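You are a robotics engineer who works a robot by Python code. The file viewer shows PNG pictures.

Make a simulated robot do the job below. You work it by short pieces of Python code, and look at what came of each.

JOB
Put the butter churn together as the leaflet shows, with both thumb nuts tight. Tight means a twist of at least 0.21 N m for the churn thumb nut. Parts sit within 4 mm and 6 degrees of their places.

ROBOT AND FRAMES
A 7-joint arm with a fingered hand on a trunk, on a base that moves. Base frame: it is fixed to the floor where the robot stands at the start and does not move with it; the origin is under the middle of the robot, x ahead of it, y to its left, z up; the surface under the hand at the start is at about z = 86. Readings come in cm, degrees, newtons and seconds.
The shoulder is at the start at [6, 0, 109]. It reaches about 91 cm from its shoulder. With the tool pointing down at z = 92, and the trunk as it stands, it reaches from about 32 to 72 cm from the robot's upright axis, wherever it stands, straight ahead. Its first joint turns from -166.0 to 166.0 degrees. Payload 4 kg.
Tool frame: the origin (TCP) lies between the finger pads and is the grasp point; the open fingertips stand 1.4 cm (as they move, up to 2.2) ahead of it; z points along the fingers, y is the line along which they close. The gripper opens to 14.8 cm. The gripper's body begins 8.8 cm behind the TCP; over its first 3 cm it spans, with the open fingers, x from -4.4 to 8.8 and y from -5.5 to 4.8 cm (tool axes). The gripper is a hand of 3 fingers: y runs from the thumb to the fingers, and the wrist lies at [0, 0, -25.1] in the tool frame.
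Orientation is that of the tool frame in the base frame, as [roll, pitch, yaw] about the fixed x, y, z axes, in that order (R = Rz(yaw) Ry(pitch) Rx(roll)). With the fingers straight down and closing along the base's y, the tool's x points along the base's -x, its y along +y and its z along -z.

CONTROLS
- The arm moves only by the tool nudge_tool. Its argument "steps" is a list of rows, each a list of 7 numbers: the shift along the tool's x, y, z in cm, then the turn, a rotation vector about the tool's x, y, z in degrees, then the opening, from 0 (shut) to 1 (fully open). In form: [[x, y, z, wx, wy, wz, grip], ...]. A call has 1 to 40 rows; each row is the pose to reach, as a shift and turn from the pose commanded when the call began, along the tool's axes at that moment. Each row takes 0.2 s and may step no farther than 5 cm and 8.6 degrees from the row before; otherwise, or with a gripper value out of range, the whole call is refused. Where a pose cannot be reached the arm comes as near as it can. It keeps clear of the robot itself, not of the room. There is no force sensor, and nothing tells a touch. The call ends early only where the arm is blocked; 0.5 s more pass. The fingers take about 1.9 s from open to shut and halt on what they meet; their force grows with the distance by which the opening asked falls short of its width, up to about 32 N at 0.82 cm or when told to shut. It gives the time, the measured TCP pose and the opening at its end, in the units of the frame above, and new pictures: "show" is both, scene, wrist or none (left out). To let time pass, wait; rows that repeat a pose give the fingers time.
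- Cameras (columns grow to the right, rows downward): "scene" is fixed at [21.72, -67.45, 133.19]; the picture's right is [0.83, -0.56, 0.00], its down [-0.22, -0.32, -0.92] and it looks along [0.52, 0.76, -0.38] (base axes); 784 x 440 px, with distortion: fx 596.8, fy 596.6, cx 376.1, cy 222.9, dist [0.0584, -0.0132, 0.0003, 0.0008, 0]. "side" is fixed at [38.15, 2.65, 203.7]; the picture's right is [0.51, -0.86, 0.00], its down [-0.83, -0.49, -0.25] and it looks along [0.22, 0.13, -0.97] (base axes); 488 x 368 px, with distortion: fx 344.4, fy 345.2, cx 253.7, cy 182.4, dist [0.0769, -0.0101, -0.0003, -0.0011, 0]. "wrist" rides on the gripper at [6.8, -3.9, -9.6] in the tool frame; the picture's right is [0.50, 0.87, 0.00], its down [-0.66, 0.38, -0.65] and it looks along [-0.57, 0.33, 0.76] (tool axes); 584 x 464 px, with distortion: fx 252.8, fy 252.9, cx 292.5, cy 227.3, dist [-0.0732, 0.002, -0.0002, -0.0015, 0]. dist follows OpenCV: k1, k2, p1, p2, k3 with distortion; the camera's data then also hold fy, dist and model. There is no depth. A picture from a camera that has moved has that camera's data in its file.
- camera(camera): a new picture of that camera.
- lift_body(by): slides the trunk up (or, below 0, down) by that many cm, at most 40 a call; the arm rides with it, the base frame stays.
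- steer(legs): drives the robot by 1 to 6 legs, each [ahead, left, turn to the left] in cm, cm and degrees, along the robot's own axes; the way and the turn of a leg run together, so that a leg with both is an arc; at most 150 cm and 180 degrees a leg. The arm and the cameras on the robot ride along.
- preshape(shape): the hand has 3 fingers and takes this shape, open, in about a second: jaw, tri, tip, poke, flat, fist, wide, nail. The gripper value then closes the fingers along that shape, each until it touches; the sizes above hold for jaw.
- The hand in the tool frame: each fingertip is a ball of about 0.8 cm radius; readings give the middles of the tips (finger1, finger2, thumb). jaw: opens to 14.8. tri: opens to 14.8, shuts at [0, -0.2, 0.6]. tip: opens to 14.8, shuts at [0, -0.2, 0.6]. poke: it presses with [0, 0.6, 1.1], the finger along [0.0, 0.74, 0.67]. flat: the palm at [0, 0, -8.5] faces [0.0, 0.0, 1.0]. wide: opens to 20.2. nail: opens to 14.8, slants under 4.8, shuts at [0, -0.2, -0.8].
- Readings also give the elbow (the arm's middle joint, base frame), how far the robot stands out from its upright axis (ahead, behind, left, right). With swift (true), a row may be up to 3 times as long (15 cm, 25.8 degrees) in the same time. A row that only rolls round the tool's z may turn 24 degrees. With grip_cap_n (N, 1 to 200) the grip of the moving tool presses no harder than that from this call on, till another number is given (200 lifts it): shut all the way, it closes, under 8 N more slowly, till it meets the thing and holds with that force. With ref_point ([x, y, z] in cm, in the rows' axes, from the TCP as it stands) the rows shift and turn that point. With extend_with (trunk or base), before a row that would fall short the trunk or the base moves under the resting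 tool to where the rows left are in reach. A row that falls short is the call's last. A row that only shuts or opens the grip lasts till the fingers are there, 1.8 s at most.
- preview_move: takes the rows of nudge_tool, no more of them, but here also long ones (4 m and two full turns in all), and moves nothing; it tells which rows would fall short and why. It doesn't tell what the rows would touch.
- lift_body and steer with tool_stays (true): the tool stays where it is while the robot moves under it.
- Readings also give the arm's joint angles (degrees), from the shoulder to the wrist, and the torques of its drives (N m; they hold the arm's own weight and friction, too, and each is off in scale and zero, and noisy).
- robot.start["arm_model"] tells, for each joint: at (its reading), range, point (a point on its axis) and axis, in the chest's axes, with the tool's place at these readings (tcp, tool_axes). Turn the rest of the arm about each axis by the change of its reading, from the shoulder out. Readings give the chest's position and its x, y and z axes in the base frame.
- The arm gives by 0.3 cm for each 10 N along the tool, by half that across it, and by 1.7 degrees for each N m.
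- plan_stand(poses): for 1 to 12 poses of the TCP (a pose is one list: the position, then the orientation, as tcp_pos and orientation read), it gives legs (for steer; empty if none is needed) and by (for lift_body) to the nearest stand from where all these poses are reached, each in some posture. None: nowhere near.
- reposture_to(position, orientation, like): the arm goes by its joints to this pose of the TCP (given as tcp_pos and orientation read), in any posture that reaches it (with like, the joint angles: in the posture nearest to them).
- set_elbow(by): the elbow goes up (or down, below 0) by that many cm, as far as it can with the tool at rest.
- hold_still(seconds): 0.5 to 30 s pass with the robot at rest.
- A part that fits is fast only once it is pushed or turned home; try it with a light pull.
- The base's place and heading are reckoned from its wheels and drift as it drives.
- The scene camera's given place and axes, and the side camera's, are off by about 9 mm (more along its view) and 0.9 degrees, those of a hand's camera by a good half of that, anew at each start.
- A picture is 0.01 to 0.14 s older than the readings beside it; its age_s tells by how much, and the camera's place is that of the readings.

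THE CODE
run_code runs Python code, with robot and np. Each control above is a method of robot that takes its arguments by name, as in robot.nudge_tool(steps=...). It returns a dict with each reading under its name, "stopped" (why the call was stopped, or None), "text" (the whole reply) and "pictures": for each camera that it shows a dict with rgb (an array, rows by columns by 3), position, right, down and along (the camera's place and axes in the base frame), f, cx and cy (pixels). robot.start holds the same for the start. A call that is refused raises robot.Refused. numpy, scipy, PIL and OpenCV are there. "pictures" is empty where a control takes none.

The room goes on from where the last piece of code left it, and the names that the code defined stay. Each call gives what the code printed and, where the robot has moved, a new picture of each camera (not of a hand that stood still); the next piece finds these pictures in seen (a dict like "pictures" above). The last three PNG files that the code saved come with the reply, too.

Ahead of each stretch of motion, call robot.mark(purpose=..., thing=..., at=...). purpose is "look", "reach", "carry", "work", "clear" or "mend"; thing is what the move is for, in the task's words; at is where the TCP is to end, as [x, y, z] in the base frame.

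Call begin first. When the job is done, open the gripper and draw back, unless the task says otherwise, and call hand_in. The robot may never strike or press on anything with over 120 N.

Request:
begin()

```text
The code runs in /workdir/runs/start0.
clock: 0.0
tcp_pos: [46.16, 7.63, 119.04]
orientation: [179.9, 0.1, 179.9]
width: 14.79
shape: jaw
fingertips: [[7.14, 4.07, 0.64], [-7.07, 4.13, 0.64], [-0.02, -8.27, 0.59]]
joint angles: [16.6, 9.4, 32.0, 84.2, -4.9, 87.8, -74.8]
joint torques: [-0.28, -8.86, 0.77, -6.85, -0.02, -0.02, 0.0]
elbow: [14.59, -0.73, 141.69]
trunk travel left (down, up): [-52.5, 6.5]
robot x, y, heading: [0.09, -0.32, -0.2]
stands out: [54.4, 28.5, 33.5, 26.1]
chest position: [-0.04, 0.05, 108.9]
chest axes: [[1.0, 0.0, 0.0], [0.0, 1.0, -0.0001], [0.0, 0.0001, 1.0]]
at 0 s; pictures: scene, wrist, side
```

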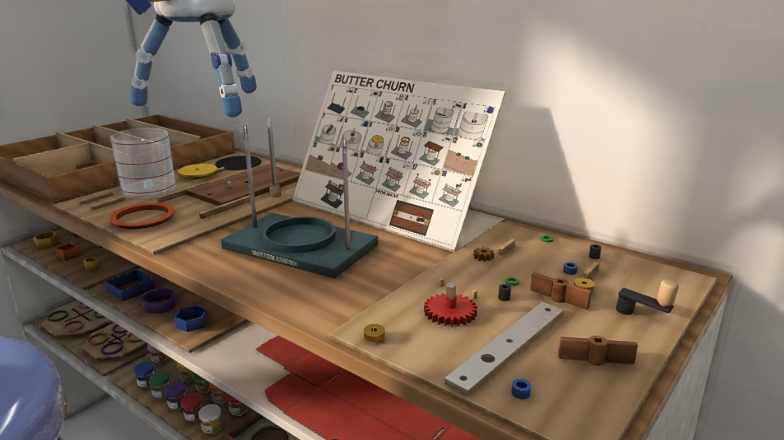

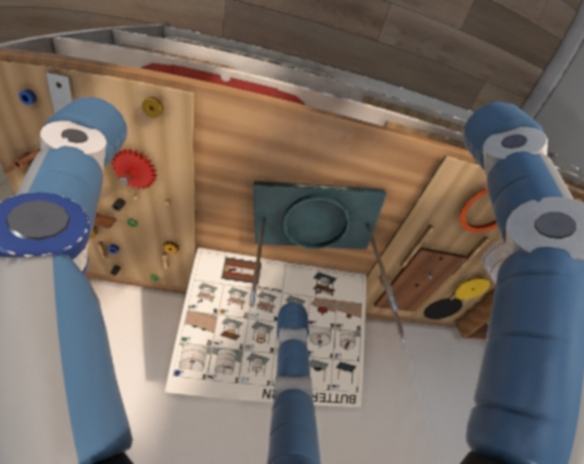

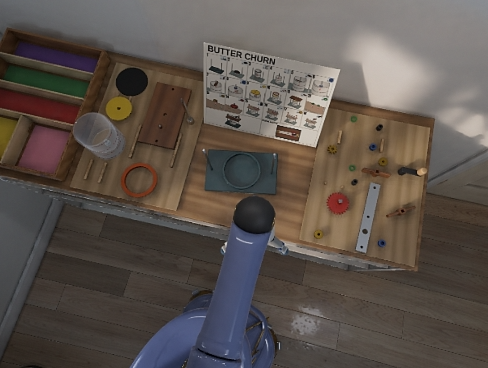

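```python
import numpy as np, cv2
from PIL import Image
print(robot.start.keys())
print(robot.start['text'])
print(robot.start['arm_model'])
for k,p in robot.start['pictures'].items():
    print(k,{a:(b if a!='rgb' else b.shape) for a,b in p.items()})
def crop(p,box,s,name):
    im=p['rgb'] if isinstance(p,dict) else p
    x0,y0,x1,y1=box
    c=cv2.resize(im[y0:y1,x0:x1],None,fx=s,fy=s,interpolation=cv2.INTER_CUBIC)
    Image.fromarray(c).save(name)
P0=robot.start['pictures']
crop(P0['scene'],(285,60,515,260),6,'a.png')
crop(P0['scene'],(320,210,750,440),3.5,'b.png')
crop(P0['scene'],(40,100,400,290),4,'c.png')
```

```text
dict_keys(['stopped', 'text', 'clock', 'tcp_pos', 'orientation', 'width', 'shape', 'fingertips', 'joint angles', 'joint torques', 'elbow', 'trunk travel left (down, up)', 'robot x, y, heading', 'stands out', 'chest position', 'chest axes', 'pictures', 'arm_model'])
clock: 0.0
tcp_pos: [46.16, 7.63, 119.04]
orientation: [179.9, 0.1, 179.9]
width: 14.79
shape: jaw
fingertips: [[7.14, 4.07, 0.64], [-7.07, 4.13, 0.64], [-0.02, -8.27, 0.59]]
joint angles: [16.6, 9.4, 32.0, 84.2, -4.9, 87.8, -74.8]
joint torques: [-0.28, -8.86, 0.77, -6.85, -0.02, -0.02, 0.0]
elbow: [14.59, -0.73, 141.69]
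trunk travel left (down, up): [-52.5, 6.5]
robot x, y, heading: [0.09, -0.32, -0.2]
stands out: [54.4, 28.5, 33.5, 26.1]
chest position: [-0.04, 0.05, 108.9]
chest axes: [[1.0, 0.0, 0.0], [0.0, 1.0, -0.0001], [0.0, 0.0001, 1.0]]
{'at': [16.64, 9.38, 31.97, 84.17, -4.93, 87.83, -74.79], 'range': [[-164.0, 164.0], [-84.0, 118.0], [-147.0, 147.0], [2.0, 147.0], [-164.0, 164.0], [-115.0, 115.0], [-172.0, 172.0]], 'point': [[6.0, -0.01, -16.17], [6.0, -0.01, 0.02], [7.57, -0.48, 9.98], [14.73, -0.6, 32.73], [24.92, 1.83, 35.98], [46.13, 7.59, 35.16], [46.14, 7.59, 28.16]], 'axis': [[0.0, 0.0001, -1.0], [0.2863, 0.9581, 0.0001], [0.1561, -0.0467, 0.9866], [-0.2577, 0.9624, 0.0863], [0.9645, 0.2616, -0.0371], [-0.2618, 0.9651, 0.0004], [0.0006, 0.0006, -1.0]], 'slides': [False, False, False, False, False, False, False], 'tcp': [46.15, 7.6, 10.09], 'tool_axes': [[-1.0, 0.0006, -0.0006], [0.0006, 1.0, 0.0006], [0.0006, 0.0006, -1.0]]}
scene {'position': array([ 21.72, -67.45, 133.19]), 'right': array([ 0.8258, -0.564 ,  0.    ]), 'down': array([-0.2169, -0.3175, -0.9231]), 'along': array([ 0.5206,  0.7623, -0.3845]), 'f': 596.8, 'cx': 376.1, 'cy': 222.9, 'fy': 596.6, 'dist': array([ 0.0584, -0.0132,  0.0003,  0.0008,  0.    ]), 'model': 'radial', 'age_s': 0.046, 'rgb': (440, 784, 3)}
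wrist {'position': array([ 39.33,   3.68, 128.52]), 'right': array([-4.995e-01,  8.663e-01, -1.000e-04]), 'down': array([0.655 , 0.3778, 0.6543]), 'along': array([ 0.5669,  0.3268, -0.7562]), 'f': 252.8, 'cx': 292.5, 'cy': 227.3, 'fy': 252.9, 'dist': array([-0.0732,  0.002 , -0.0002, -0.0015,  0.    ]), 'model': 'radial', 'age_s': 0.028, 'rgb': (464, 584, 3)}
side {'position': array([ 38.15,   2.65, 203.7 ]), 'right': array([ 0.5104, -0.86  ,  0.    ]), 'down': array([-0.8319, -0.4937, -0.2532]), 'along': array([ 0.2178,  0.1292, -0.9674]), 'f': 344.4, 'cx': 253.7, 'cy': 182.4, 'fy': 345.2, 'dist': array([ 0.0769, -0.0101, -0.0003, -0.0011,  0.    ]), 'model': 'radial', 'age_s': 0.054, 'rgb': (368, 488, 3)}
at 0 s; pictures: a.png, b.png, c.png
```

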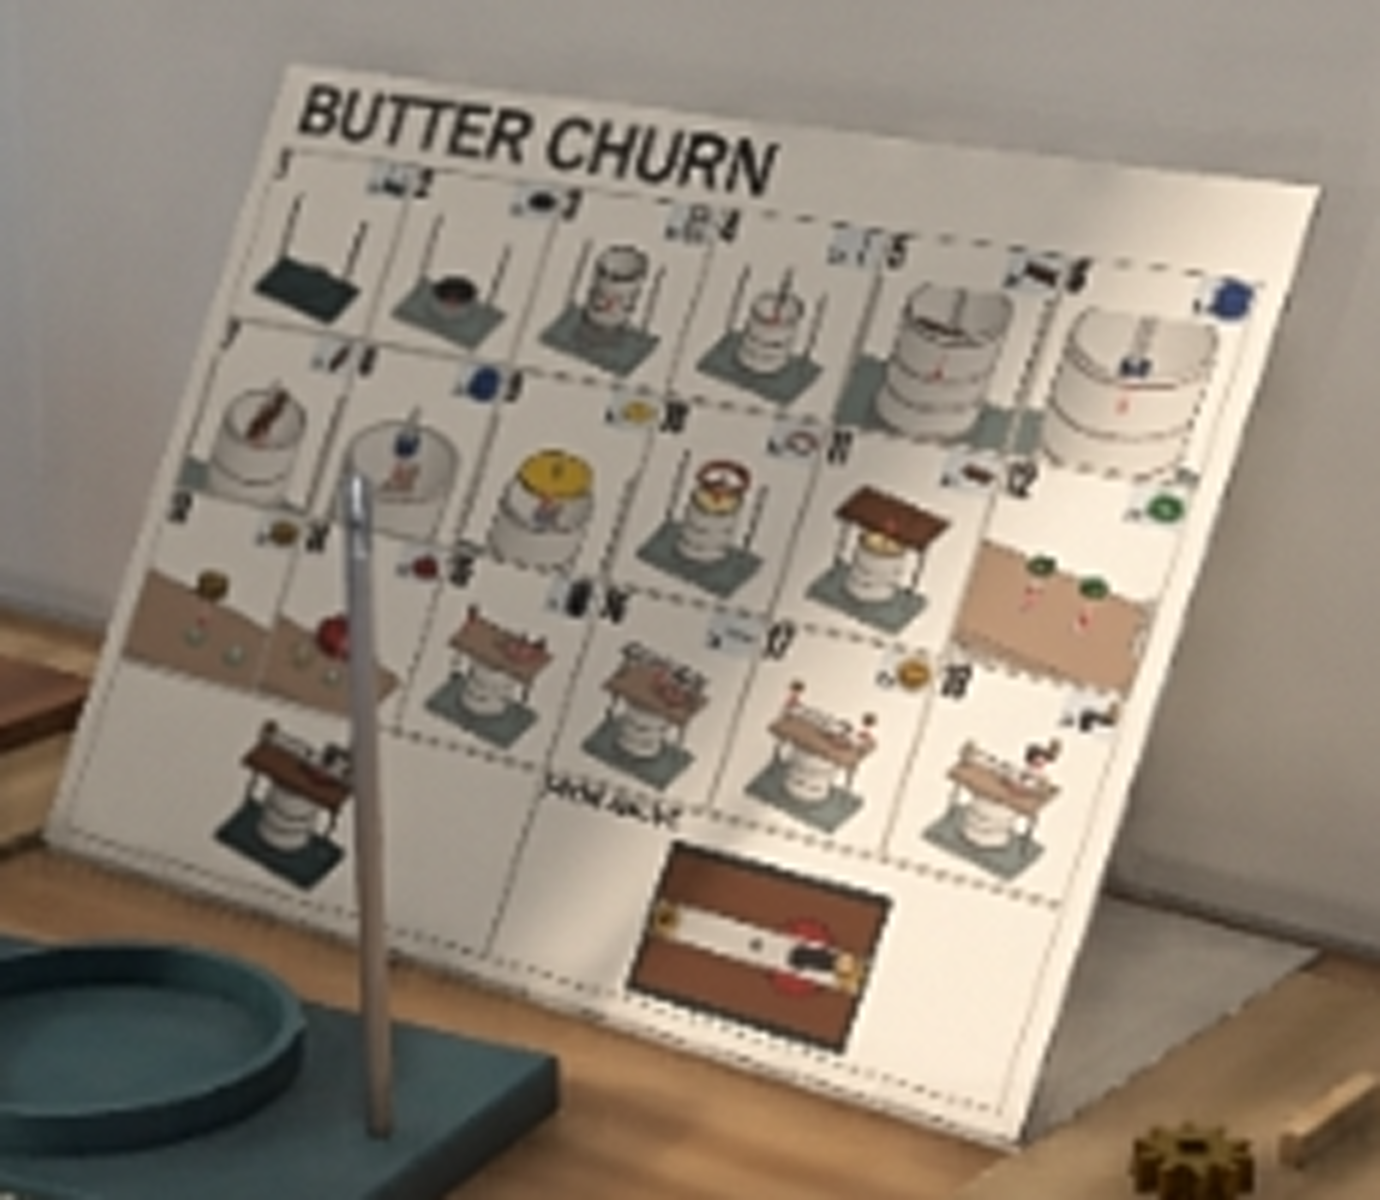

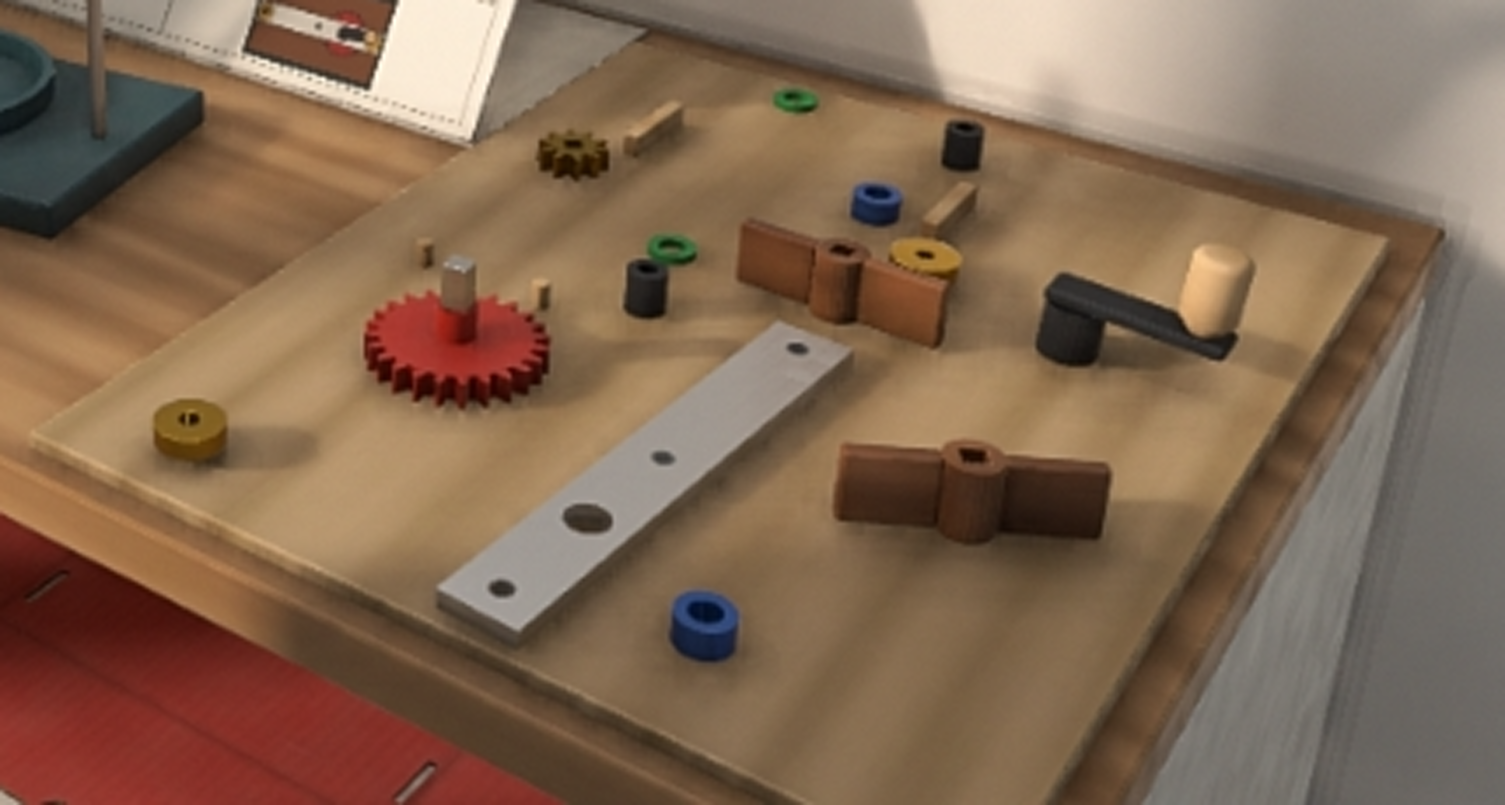

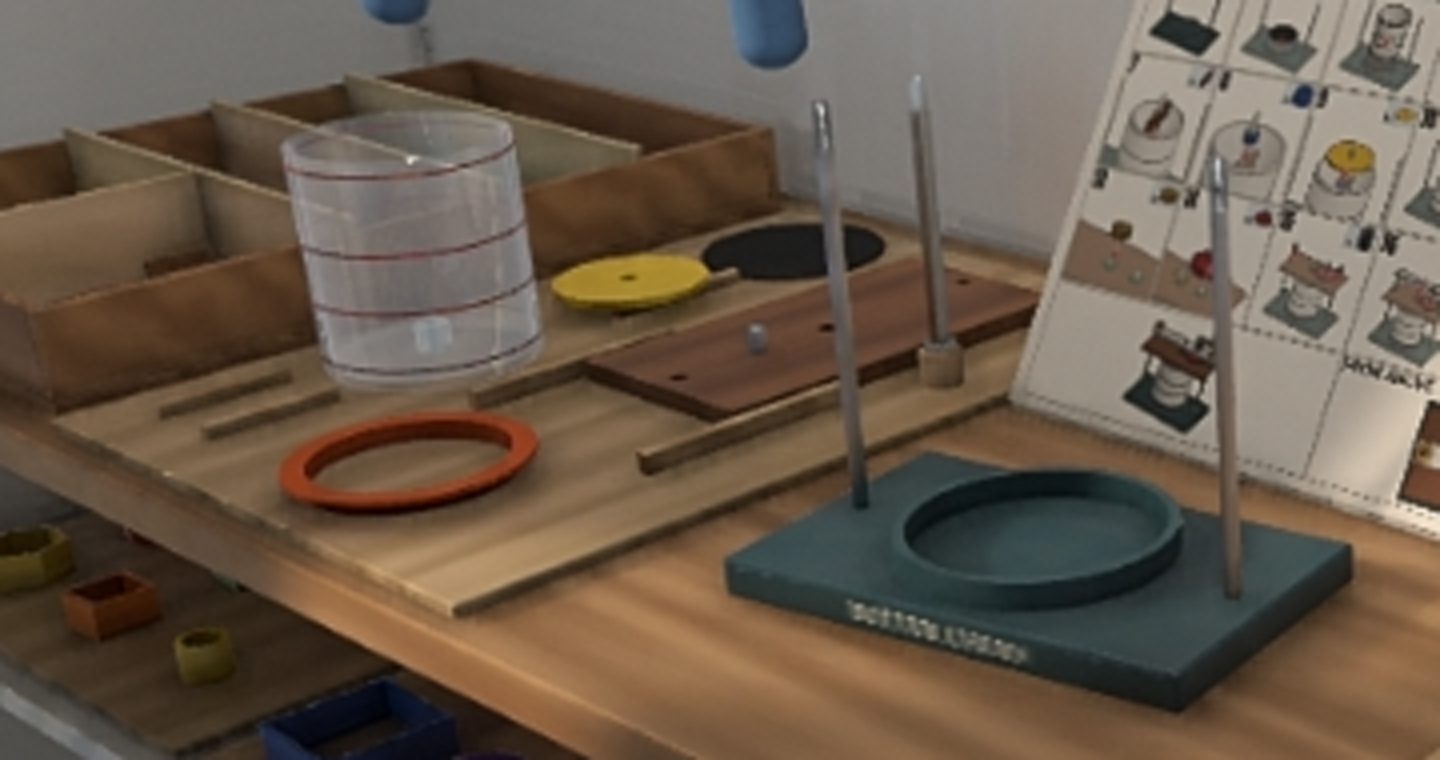

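```python
import time
def grab(cam,n=1):
    acc=None
    for i in range(n):
        r=robot.camera(camera=cam)
        p=r['pictures'][cam]
        acc=p['rgb'].astype(np.float32) if acc is None else acc+p['rgb']
    p=dict(p); p['rgb']=np.clip(acc/n+0.5,0,255).astype(np.uint8); p['f32']=acc/n
    return p
t=time.time()
S0=grab('scene',8); D0=grab('side',8); W0=grab('wrist',8)
print(time.time()-t)
r=robot.camera(camera='scene'); print(r['text'])
print(S0['position'],D0['position'],W0['position'])
crop(D0,(0,20,250,230),6,'a.png')
crop(D0,(190,30,440,280),5,'b.png')
crop(W0,(0,40,584,420),2.6,'c.png')
```

```text
14.05412244796753
taken
[ 21.72 -67.45 133.19] [ 38.15   2.65 203.7 ] [ 39.33   3.68 128.52]
at 0 s; pictures: a.png, b.png, c.png
```

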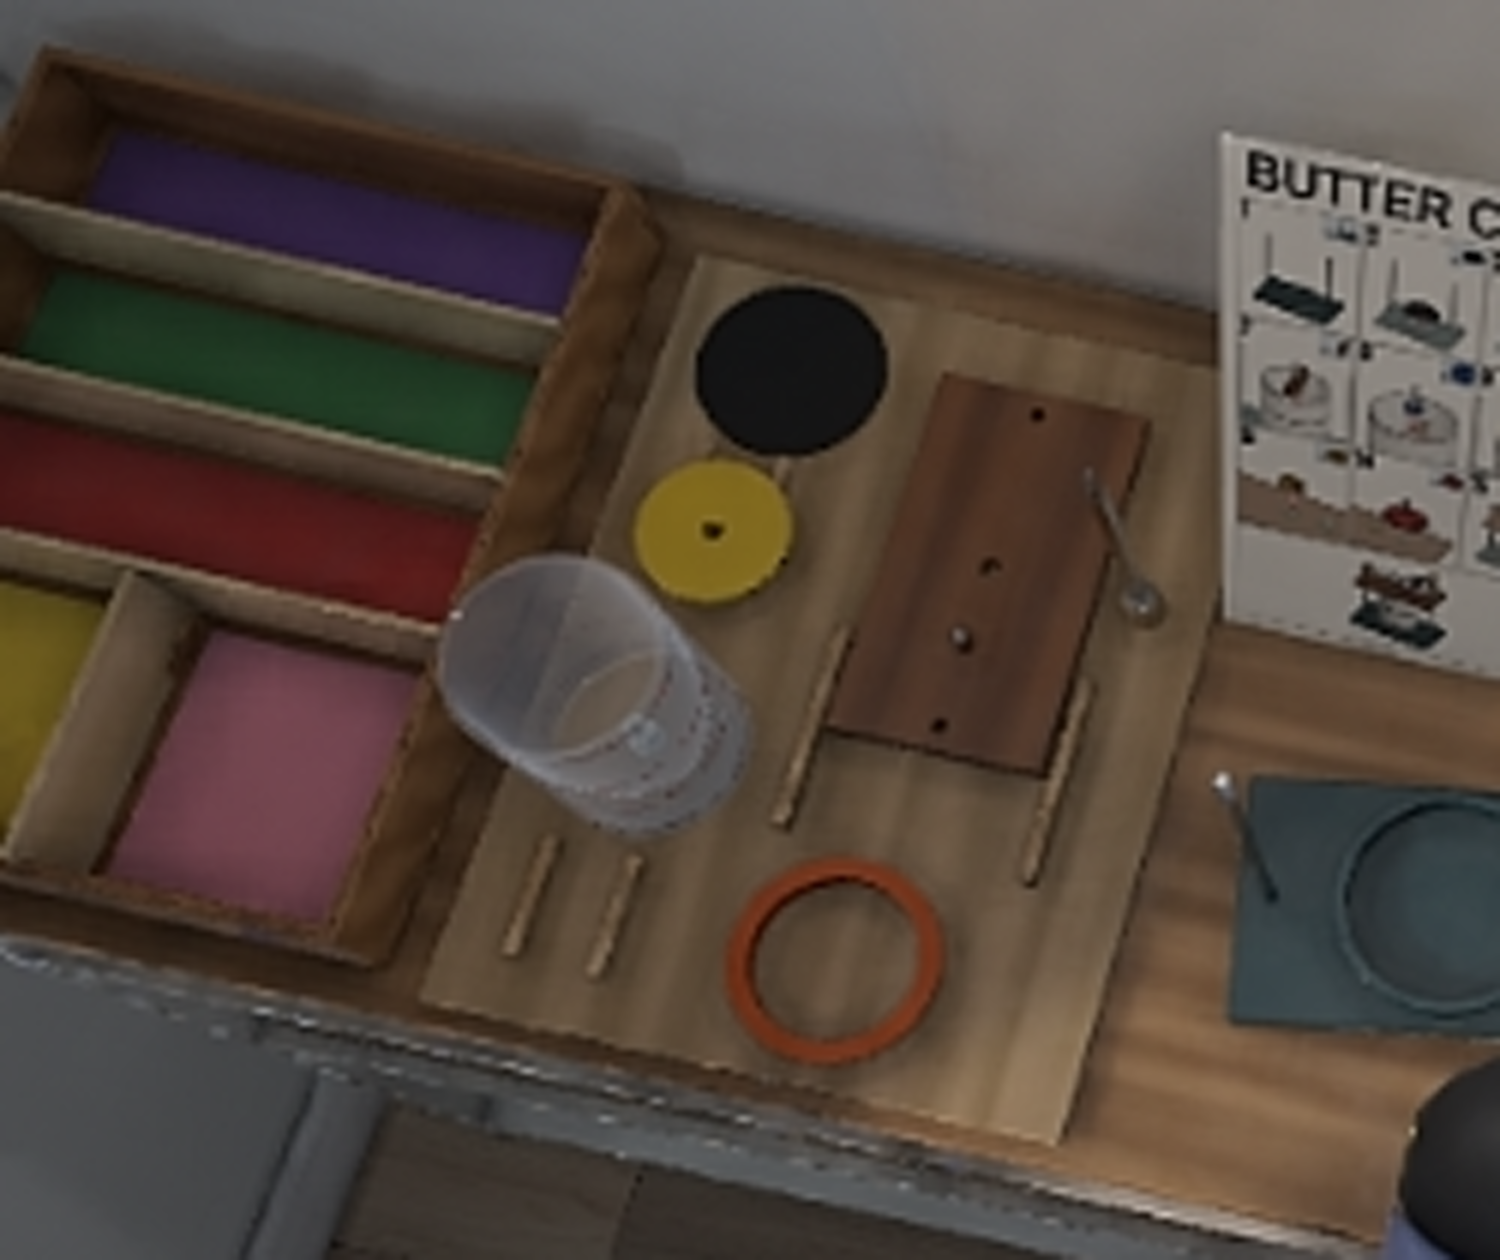

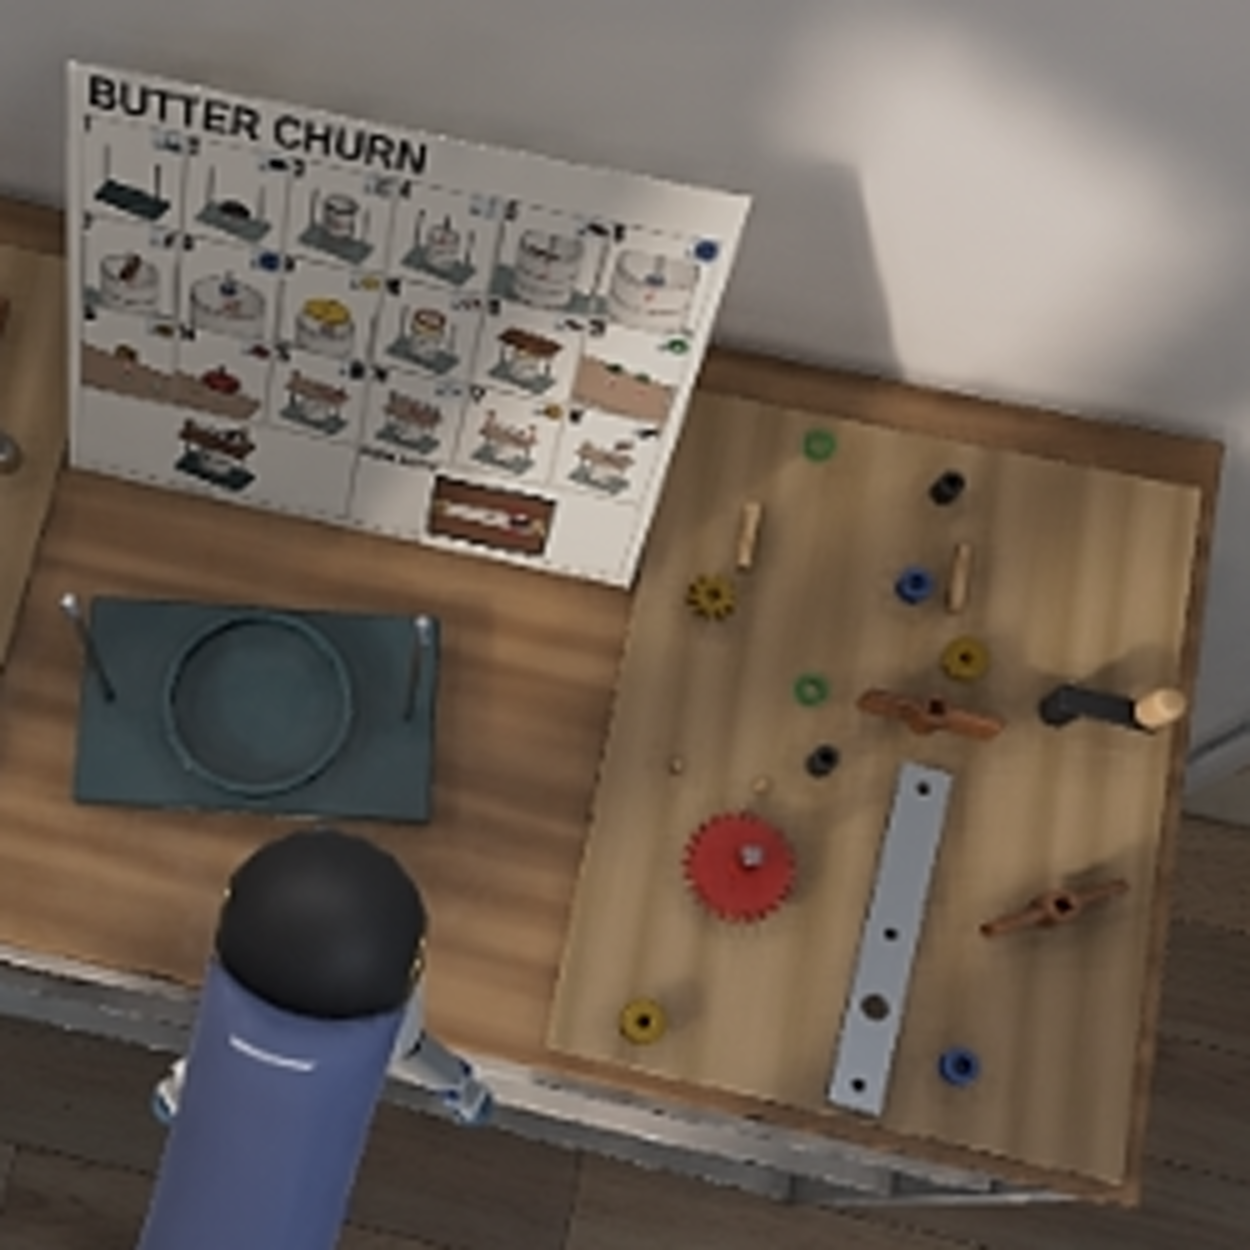

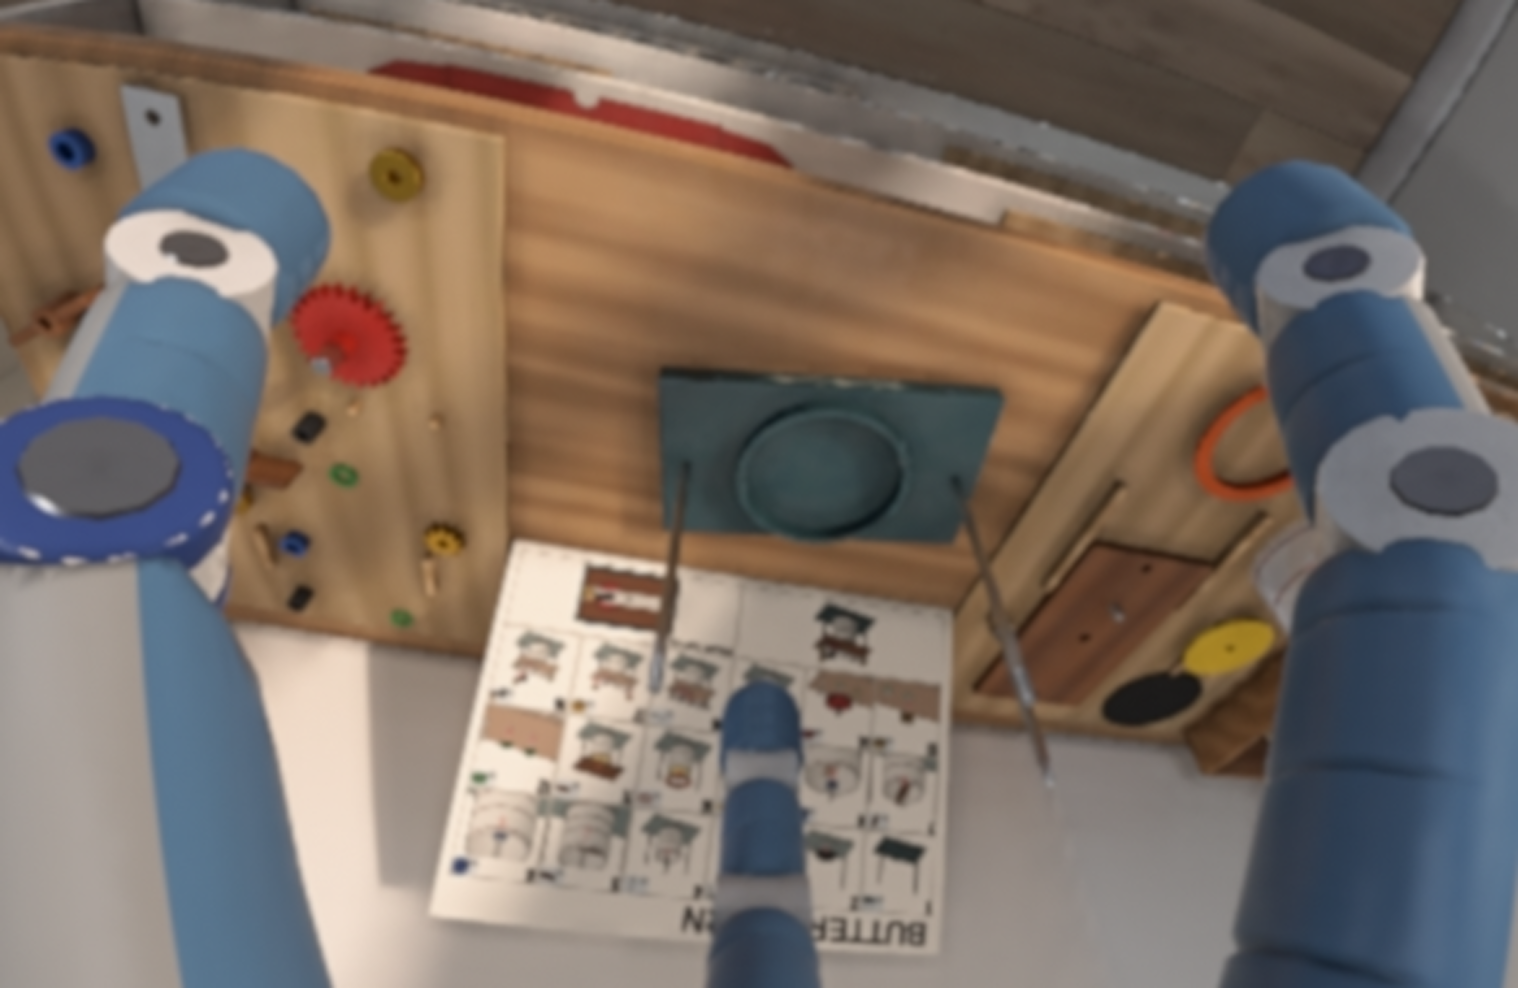

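```python
from scipy.spatial.transform import Rotation as Rot
from scipy.optimize import least_squares
np.set_printoptions(precision=3,suppress=True,linewidth=150)
S0=grab('scene',16)
src=np.float32([[285+289/6-0.5+1/12,60+66/6-0.5+1/12],[285+1322/6-0.42,60+187/6-0.42],[285+1022/6-0.42,60+1142/6-0.42],[285+45/6-0.42,60+838/6-0.42]])
Wd,Hd=2000,1700
H=cv2.getPerspectiveTransform(src,np.float32([[0,0],[Wd,0],[Wd,Hd],[0,Hd]]))
im=cv2.warpPerspective(S0['f32'],H,(Wd,Hd),flags=cv2.INTER_LANCZOS4)
bl=cv2.GaussianBlur(im,(0,0),9)
im=np.clip((im+0.8*(im-bl))*1.15,0,255).astype(np.uint8)
Image.fromarray(im[120:900,:]).save('a.png')
Image.fromarray(im[850:,:]).save('b.png')
```

```text
at 0 s; pictures: a.png, b.png
```

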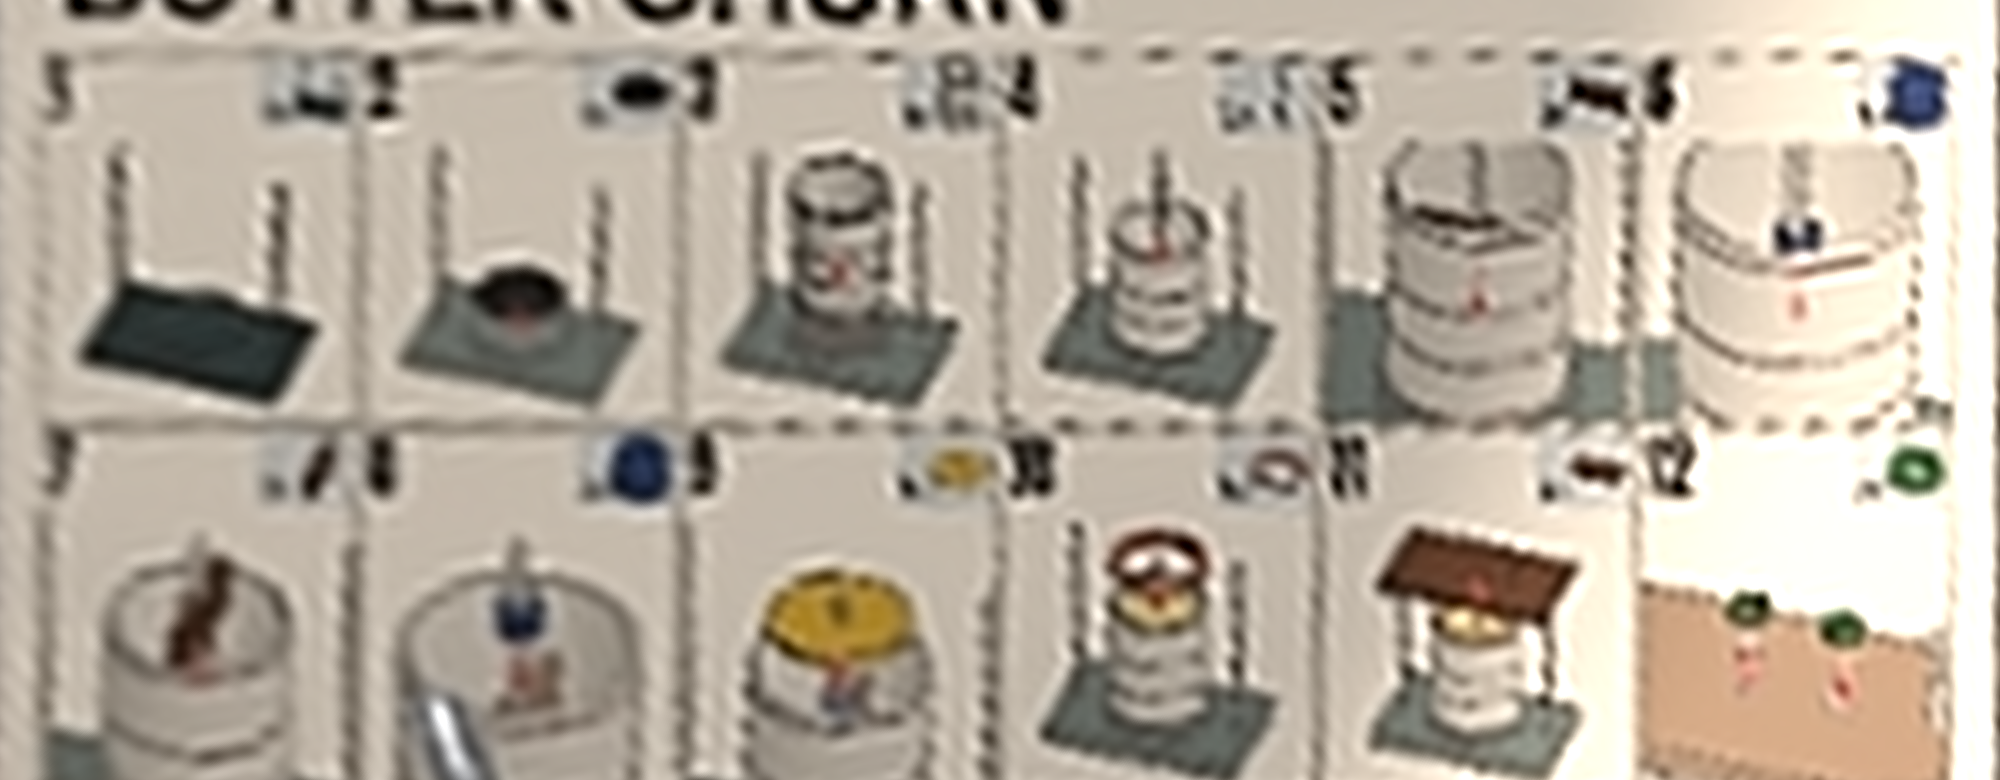

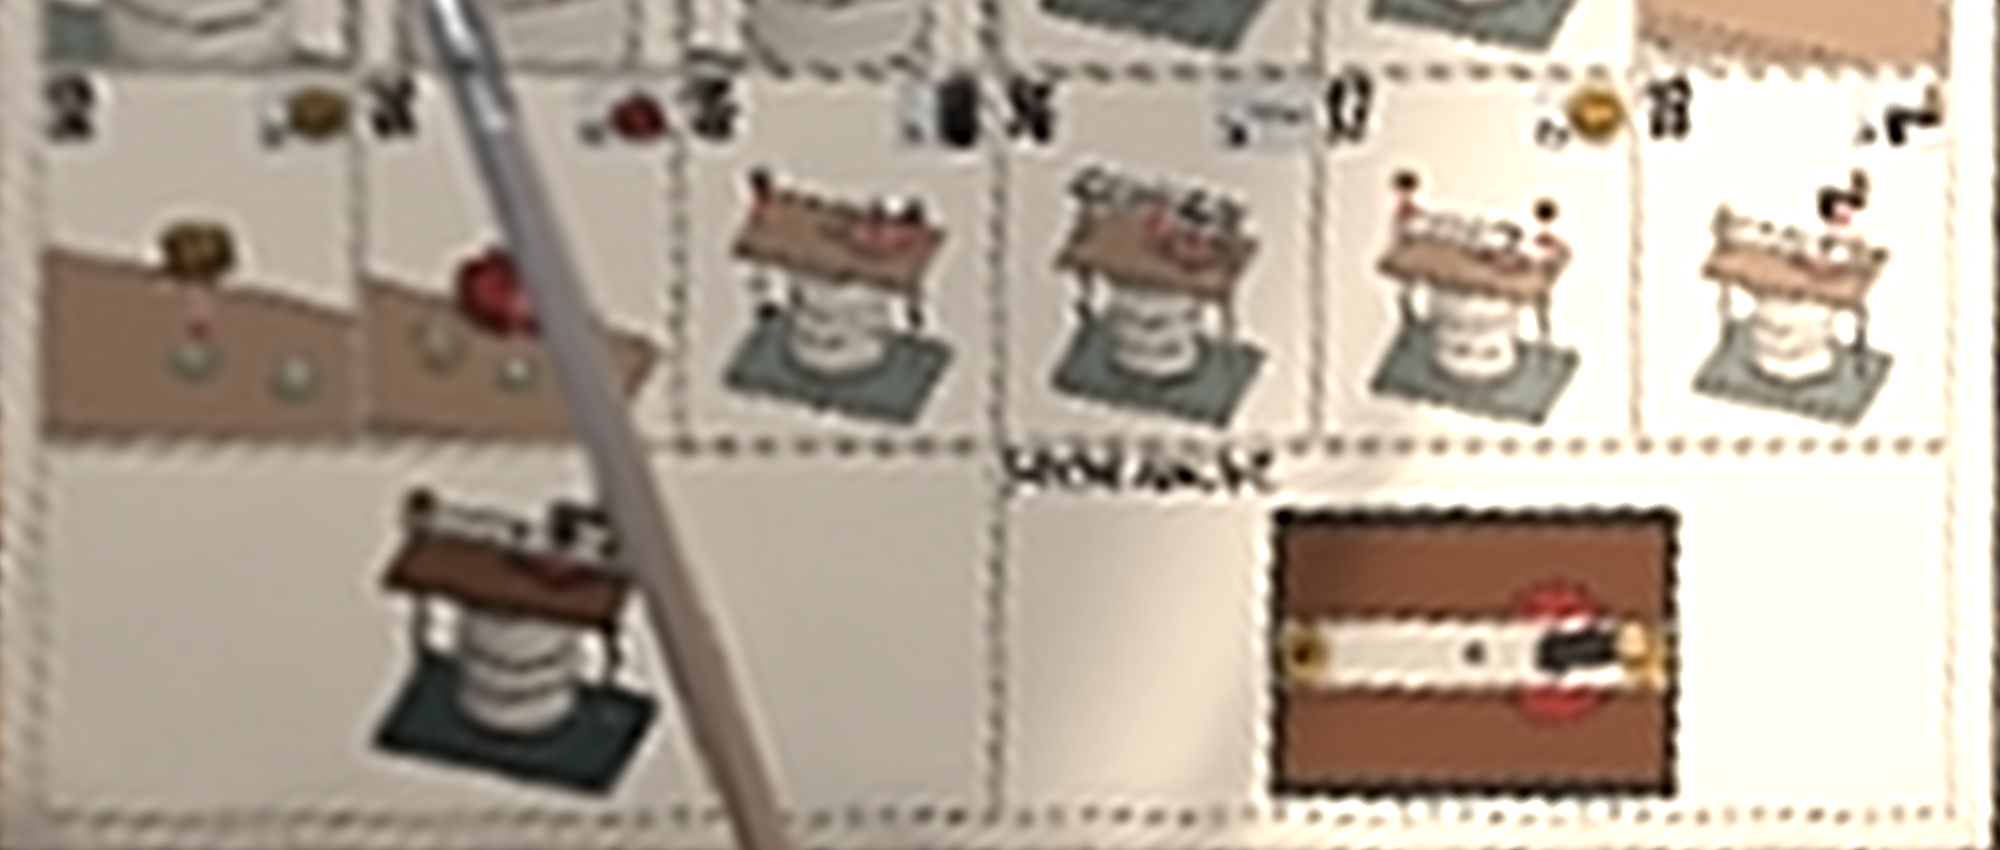

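```python
class Cam:
    def __init__(s,p,pos=None,R=None):
        s.pos=np.array(p['position'] if pos is None else pos,float)
        if R is None:
            R=np.array([p['right'],p['down'],p['along']],float)
            U,_,Vt=np.linalg.svd(R); R=U@Vt
        s.R=R  # rows: right, down, along
        s.fx,s.fy,s.cx,s.cy=p['f'],p['fy'],p['cx'],p['cy']; s.d=np.array(p['dist'],float); s.p=p
        s.K=np.array([[s.fx,0,s.cx],[0,s.fy,s.cy],[0,0,1.]])
    def proj(s,X):
        X=np.asarray(X,float); q=(X-s.pos)@s.R.T
        x=q[...,0]/q[...,2]; y=q[...,1]/q[...,2]; r2=x*x+y*y
        k1,k2,p1,p2,k3=s.d
        f=1+k1*r2+k2*r2*r2+k3*r2**3
        xd=x*f+2*p1*x*y+p2*(r2+2*x*x); yd=y*f+p1*(r2+2*y*y)+2*p2*x*y
        return np.stack([s.fx*xd+s.cx,s.fy*yd+s.cy],-1)
    def ray(s,uv):
        uv=np.asarray(uv,float); sh=uv.shape
        n=cv2.undistortPointsIter(uv.reshape(-1,1,2),s.K,s.d,None,None,(3,60,1e-10)).reshape(-1,2)
        d=np.c_[n,np.ones(len(n))]@s.R; d/=np.linalg.norm(d,axis=1)[:,None]
        return d.reshape(sh[:-1]+(3,))
    def onz(s,uv,z):
        d=s.ray(uv); t=(z-s.pos[2])/d[...,2]
        return s.pos+d*t[...,None]
def tri(obs):
    A=np.zeros((3,3)); b=np.zeros(3)
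    for c,uv in obs:
        d=c.ray(uv); M=(np.eye(3)-np.outer(d,d)); A+=M; b+=M@c.pos
    X=np.linalg.solve(A,b)
    X=least_squares(lambda X:np.concatenate([c.proj(X)-np.array(uv) for c,uv in obs]),X).x
    return X,[np.round(c.proj(X)-np.array(uv),1) for c,uv in obs]
def px(box,s,x,y): return np.array([box[0]+(x+0.5)/s-0.5,box[1]+(y+0.5)/s-0.5])
cS,cD,cW=Cam(S0),Cam(D0),Cam(W0)
sb=lambda x,y:px((320,210),3.5,x,y); sc=lambda x,y:px((40,100),4,x,y); sa=lambda x,y:px((285,60),6,x,y)
da=lambda x,y:px((0,20),6,x,y); db=lambda x,y:px((190,30),5,x,y); wc=lambda x,y:px((0,40),2.6,x,y)
pts={
'nutA':dict(S=sb(189,418),D=db(643,1021),W=wc(394,177)),
'blueA':dict(S=sb(705,609),D=db(961,1067),W=wc(64,151)),
'br_h0':dict(S=sb(502,588),D=db(858,1085),W=wc(153,117)),
'br_h1':dict(S=sb(587,518),D=db(875,1007)),
'br_h2':dict(S=sb(663,458),D=db(890,934)),
'br_h3':dict(S=sb(798,348),D=db(923,789)),
'redtop':dict(S=sb(459,263),D=db(753,855),W=wc(320,368)),
'greenA':dict(S=sb(672,246),D=db(812,689),W=wc(343,475)),
'greenB':dict(S=sb(795,98),D=db(819,444),W=wc(401,619)),
'pinion':dict(S=sb(573,144),D=db(713,595),W=wc(444,543)),
'blueB':dict(S=sb(876,192),D=db(917,583),W=wc(291,547)),
'blkA':dict(S=sb(646,269),D=db(826,757),W=wc(303,434)),
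'blkB':dict(S=sb(963,128),D=db(951,484),W=wc(296,604)),
'nutB':dict(S=sb(926,255),D=db(966,657)),
'padA':dict(S=sb(972,455),D=db(1063,905),W=wc(47,323)),
'padB':dict(S=sb(842,250),D=db(936,707)),
'postL_b':dict(S=sc(860,505),D=da(1274,899),W=wc(956,481)),
'postR_b':dict(S=sc(1234,595),D=db(409,718),W=wc(686,463)),
'postL_t':dict(S=sc(820,101),D=da(1220,777),W=wc(1052,785)),
'postR_t':dict(S=sc(1217,153),D=db(423,619),W=wc(655,692)),
'yel':dict(S=sc(628,277),D=da(713,530),W=wc(1230,648)),
'lid_h0':dict(S=sc(680,377),D=da(939,725),W=wc(1147,568)),
'lid_h2':dict(S=sc(826,327),D=da(991,566),W=wc(1084,637)),
'lid_h3':dict(S=sc(963,282),D=da(1038,414)),
'stub':dict(S=sc(756,327),D=da(958,635),W=wc(1119,617)),
'shaft_t':dict(S=sc(917,77),D=da(1088,470)),
'shaft_f':dict(S=sc(941,346),D=da(1138,598)),
'mat':dict(S=sc(794,250),D=da(792,370),W=wc(1152,698)),
'ring':dict(S=sc(409,457),D=da(835,960)),
'jartop':dict(S=sc(398,138),D=da(555,657)),
'jarpin':dict(S=sc(432,323),D=da(642,735)),
'leafTL':dict(S=sa(289,66),D=db(70,61),W=wc(940,953)),
'leafTR':dict(S=sa(1322,187),D=db(751,197),W=wc(431,915)),
'leafBR':dict(S=sa(1022,1142),D=db(629,586),W=wc(514,540)),
'leafBL':dict(S=sa(45,838),D=db(70,466),W=wc(953,609)),
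'baseFL':dict(S=sc(727,558),D=db(76,800),W=wc(1002,398)),
'baseFR':dict(S=sc(1179,676),D=db(431,820),W=wc(660,376)),
'baseBR':dict(S=sc(1353,542),D=db(440,620),W=wc(664,528)),
'baseBL':dict(S=sc(928,451),D=db(94,597),W=wc(954,542)),
'boardR_FL':dict(S=sb(31,436),D=db(546,1046),W=wc(503,135)),
'boardR_BR':dict(S=sb(1389,239),D=db(1200,490)),
'boardL_FR':dict(S=sc(455,608),D=da(1059,1140),W=wc(1163,304)),
'boardL_FL':dict(S=sc(52,420),D=da(420,997)),
}
C={'S':cS,'D':cD,'W':cW}
for k,o in pts.items():
    X,e=tri([(C[c],uv) for c,uv in o.items()]); print(k,np.round(X,1),*e)
```

```text
nutA [ 60.  -10.   88.5] [-3.6  2.4] [1.8 0.7] [-2.1  4.2]
blueA [ 67.8 -29.4  88.7] [-2.8  2.2] [2.8 1.8] [-1.4  4.4]
br_h0 [ 63.4 -24.2  88.1] [-3.2  2.4] [2.3 1.6] [-1.8  4.6]
br_h1 [ 69.4 -22.5  87.9] [-0.9  0.3] [ 2.1 -1.2]
br_h2 [ 74.5 -21.4  87.9] [-1.1  0.4] [ 2.5 -1.4]
br_h3 [ 84.7 -19.   88.1] [-1.3  0.5] [ 2.9 -1.5]
redtop [ 73.  -10.8  91.8] [-2.2  1.8] [2.5 0.2] [-0.7  2.6]
greenA [87.1 -9.5 87.7] [-2.2  2.1] [ 2.8 -0.2] [-0.7  2.9]
greenB [104.3  -1.6  87.9] [-2.3  1.7] [ 3.5 -1.2] [-0.3  1.7]
pinion [89.8 -0.1 88.4] [-2.3  1.9] [ 2.7 -1.3] [-0.8  2. ]
blueB [ 97.4 -12.4  88.8] [-2.   1.7] [ 3.5 -0.2] [-0.1  2.3]
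blkA [ 82.4 -12.4  89.3] [-2.1  2. ] [2.7 0.2] [-0.6  2.9]
blkB [105.1 -11.1  89.5] [-2.3  2. ] [ 3.9 -0.7] [-0.2  2.3]
nutB [ 94.6 -17.4  88.7] [-1.6  0.7] [ 3.5 -1.5]
padA [ 80.4 -30.1  90.5] [-2.1  2.1] [3.1 1.5] [-0.7  3.8]
padB [ 89.5 -16.9  90.3] [-1.5  0.6] [ 3.1 -1.5]
postL_b [61.5 33.7 88.3] [-4.1  0.5] [-0.5 -3. ] [-3.9  0.7]
postR_b [71.  14.5 88.2] [-3.2  1.9] [ 1.1 -2.2] [-2.3  2.1]
postL_t [ 62.2  35.1 110.4] [ -4.1 -14.9] [-3.6 -9.9] [ -6.4 -14.1]
postR_t [ 71.   14.8 108.2] [-2.3  1.3] [ 1.1 -2.3] [-1.2  0.6]
yel [63.8 74.  89.2] [-4.7 -1. ] [ 0.8 -2.5] [-4.  -0.5]
lid_h0 [60.5 56.  88.6] [-4.9 -0.3] [ 0.3 -2.7] [-4.4  0.3]
lid_h2 [70.5 58.9 88.7] [-3.6 -0.1] [ 0.7 -2.4] [-3.  -0.2]
lid_h3 [80.7 61.3 88.9] [-2.4  0.5] [ 2.9 -2.3]
stub [65.6 57.5 90.1] [-4.6 -0.3] [ 0.8 -2.9] [-3.8 -0.1]
shaft_t [ 73.4  49.2 104.7] [-2.2  0.5] [ 2.6 -2.1]
shaft_f [73.5 49.1 89.6] [-2.4  0.5] [ 3.2 -2.6]
mat [75.4 76.7 88.1] [-4.5 -0.2] [ 1.4 -2.6] [-3.4 -0.2]
ring [45.9 52.4 88.2] [-1.9  0.3] [ 2.3 -2.5]
jartop [ 51.4  69.4 100.2] [-2.4  0.4] [ 2.5 -2.7]
jarpin [51.5 69.1 89.6] [-2.5  0.4] [ 2.8 -2.9]
leafTL [ 89.   49.7 113.5] [-4.1 -0.5] [ 1.6 -2.8] [-2.6 -1.3]
leafTR [102.    9.8 113.4] [-2.9  0.9] [ 4.  -2.3] [-0.4 -0.4]
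leafBR [88.1  5.3 86.9] [-2.6  2. ] [ 2.7 -1.5] [-1.   2.2]
leafBL [75.4 45.7 87.1] [-4.1  0.9] [ 0.8 -2.8] [-3.5  0.9]
baseFL [54.  31.7 88.1] [-5.1  0.9] [-0.2 -2.2] [-4.3  2.1]
baseFR [65.2  9.5 87.9] [-3.7  2.4] [ 0.7 -1.3] [-2.8  3.4]
baseBR [78.4 16.  88.3] [-3.1  2.1] [ 1.6 -2. ] [-1.9  2.2]
baseBL [67.3 38.6 88.1] [-4.1  1. ] [ 0.2 -2.5] [-3.6  1.2]
boardR_FL [55.4 -5.3 86.8] [-4.8  2.6] [1.4 0.8] [-3.1  5. ]
boardR_BR [115.  -26.7  87.6] [-2.1  1.1] [ 4.8 -1.5]
boardL_FR [42.9 36.8 86.9] [-6.7 -0.6] [-1.2 -1.4] [-6.3  2.2]
boardL_FL [32.5 71.8 87. ] [-2.1  0.2] [ 2.3 -2.9]
at 0 s; pictures: none, as the robot has not moved
```

```python
def Rof(o): return Rot.from_euler('xyz',o,degrees=True).as_matrix()
def view(p,box,s,name=None,pts=(),curves=(),gain=1.0,gamma=1.0,grid=None,sharp=0):
    im=p.get('f32',p['rgb']).astype(np.float32)
    x0,y0,x1,y1=[int(round(v)) for v in box]
    M=np.array([[s,0,(-x0+0.5)*s-0.5],[0,s,(-y0+0.5)*s-0.5]],float)
    if sharp: im=im+sharp*(im-cv2.GaussianBlur(im,(0,0),1.3))
    c=cv2.warpAffine(im,M,(int((x1-x0)*s),int((y1-y0)*s)),flags=cv2.INTER_CUBIC)
    c=np.ascontiguousarray((255*np.clip(c*gain/255,0,1)**gamma).astype(np.uint8))
    f=lambda uv:(np.asarray(uv)@M[:,:2].T+M[:,2])
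    if grid:
        for x in range((x0//grid+1)*grid,x1,grid):
            X=int(round(f([x,0])[0])); cv2.line(c,(X,0),(X,8),(255,255,0),1); cv2.putText(c,str(x),(X-12,22),0,0.42,(255,255,0),1,cv2.LINE_AA)
        for y in range((y0//grid+1)*grid,y1,grid):
            Y=int(round(f([0,y])[1])); cv2.line(c,(0,Y),(8,Y),(255,255,0),1); cv2.putText(c,str(y),(10,Y+4),0,0.42,(255,255,0),1,cv2.LINE_AA)
    cols=[(0,255,0),(255,0,255),(0,255,255),(255,128,0),(255,0,0),(255,255,255)]
    for i,cv in enumerate(curves):
        col=cols[0]
        if isinstance(cv,tuple): cv,ci=cv; col=cols[ci]
        q=f(cv)
        for a in q:
            if np.all(np.abs(a)<1e4): cv2.circle(c,(int(a[0]*16),int(a[1]*16)),14,col,-1,cv2.LINE_AA,4)
    for uv in pts:
        q=f(uv); cv2.drawMarker(c,(int(round(q[0])),int(round(q[1]))),(255,0,255),cv2.MARKER_CROSS,12,1)
    if name: Image.fromarray(c).save(name)
    return c
def circ(c,r,n=60,ax=None):
    t=np.linspace(0,2*np.pi,n,endpoint=False)
    if ax is None: e1,e2=np.array([1.,0,0]),np.array([0,1.,0])
    else:
        ax=np.array(ax,float); ax/=np.linalg.norm(ax); e1=np.cross(ax,[0.3,0.9,0.1]); e1/=np.linalg.norm(e1); e2=np.cross(ax,e1)
    return np.array(c,float)+r*(np.cos(t)[:,None]*e1+np.sin(t)[:,None]*e2)
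def ball(cam,c,r,n=40): return cam.proj(circ(c,r,n,np.array(c)-cam.pos))
st=robot.start
Rt=Rof(st['orientation']); Pt=np.array(st['tcp_pos'])
tips=Pt+np.array(st['fingertips'])@Rt.T
view(S0,(110,0,280,130),8,'a.png',curves=[ball(cS,t,0.8) for t in tips],grid=10,gamma=0.8)
view(W0,(0,0,584,464),2.5,'b.png',curves=[ball(cW,t,0.8) for t in tips],grid=20)
view(D0,(100,190,340,368),6,'c.png',curves=[ball(cD,t,0.8) for t in tips]+[(cD.proj(circ([0,0,z],26)),i) for i,z in enumerate([0,30,60])],grid=10,gamma=0.7)
```

```text
at 0 s; pictures: a.png, b.png, c.png
```

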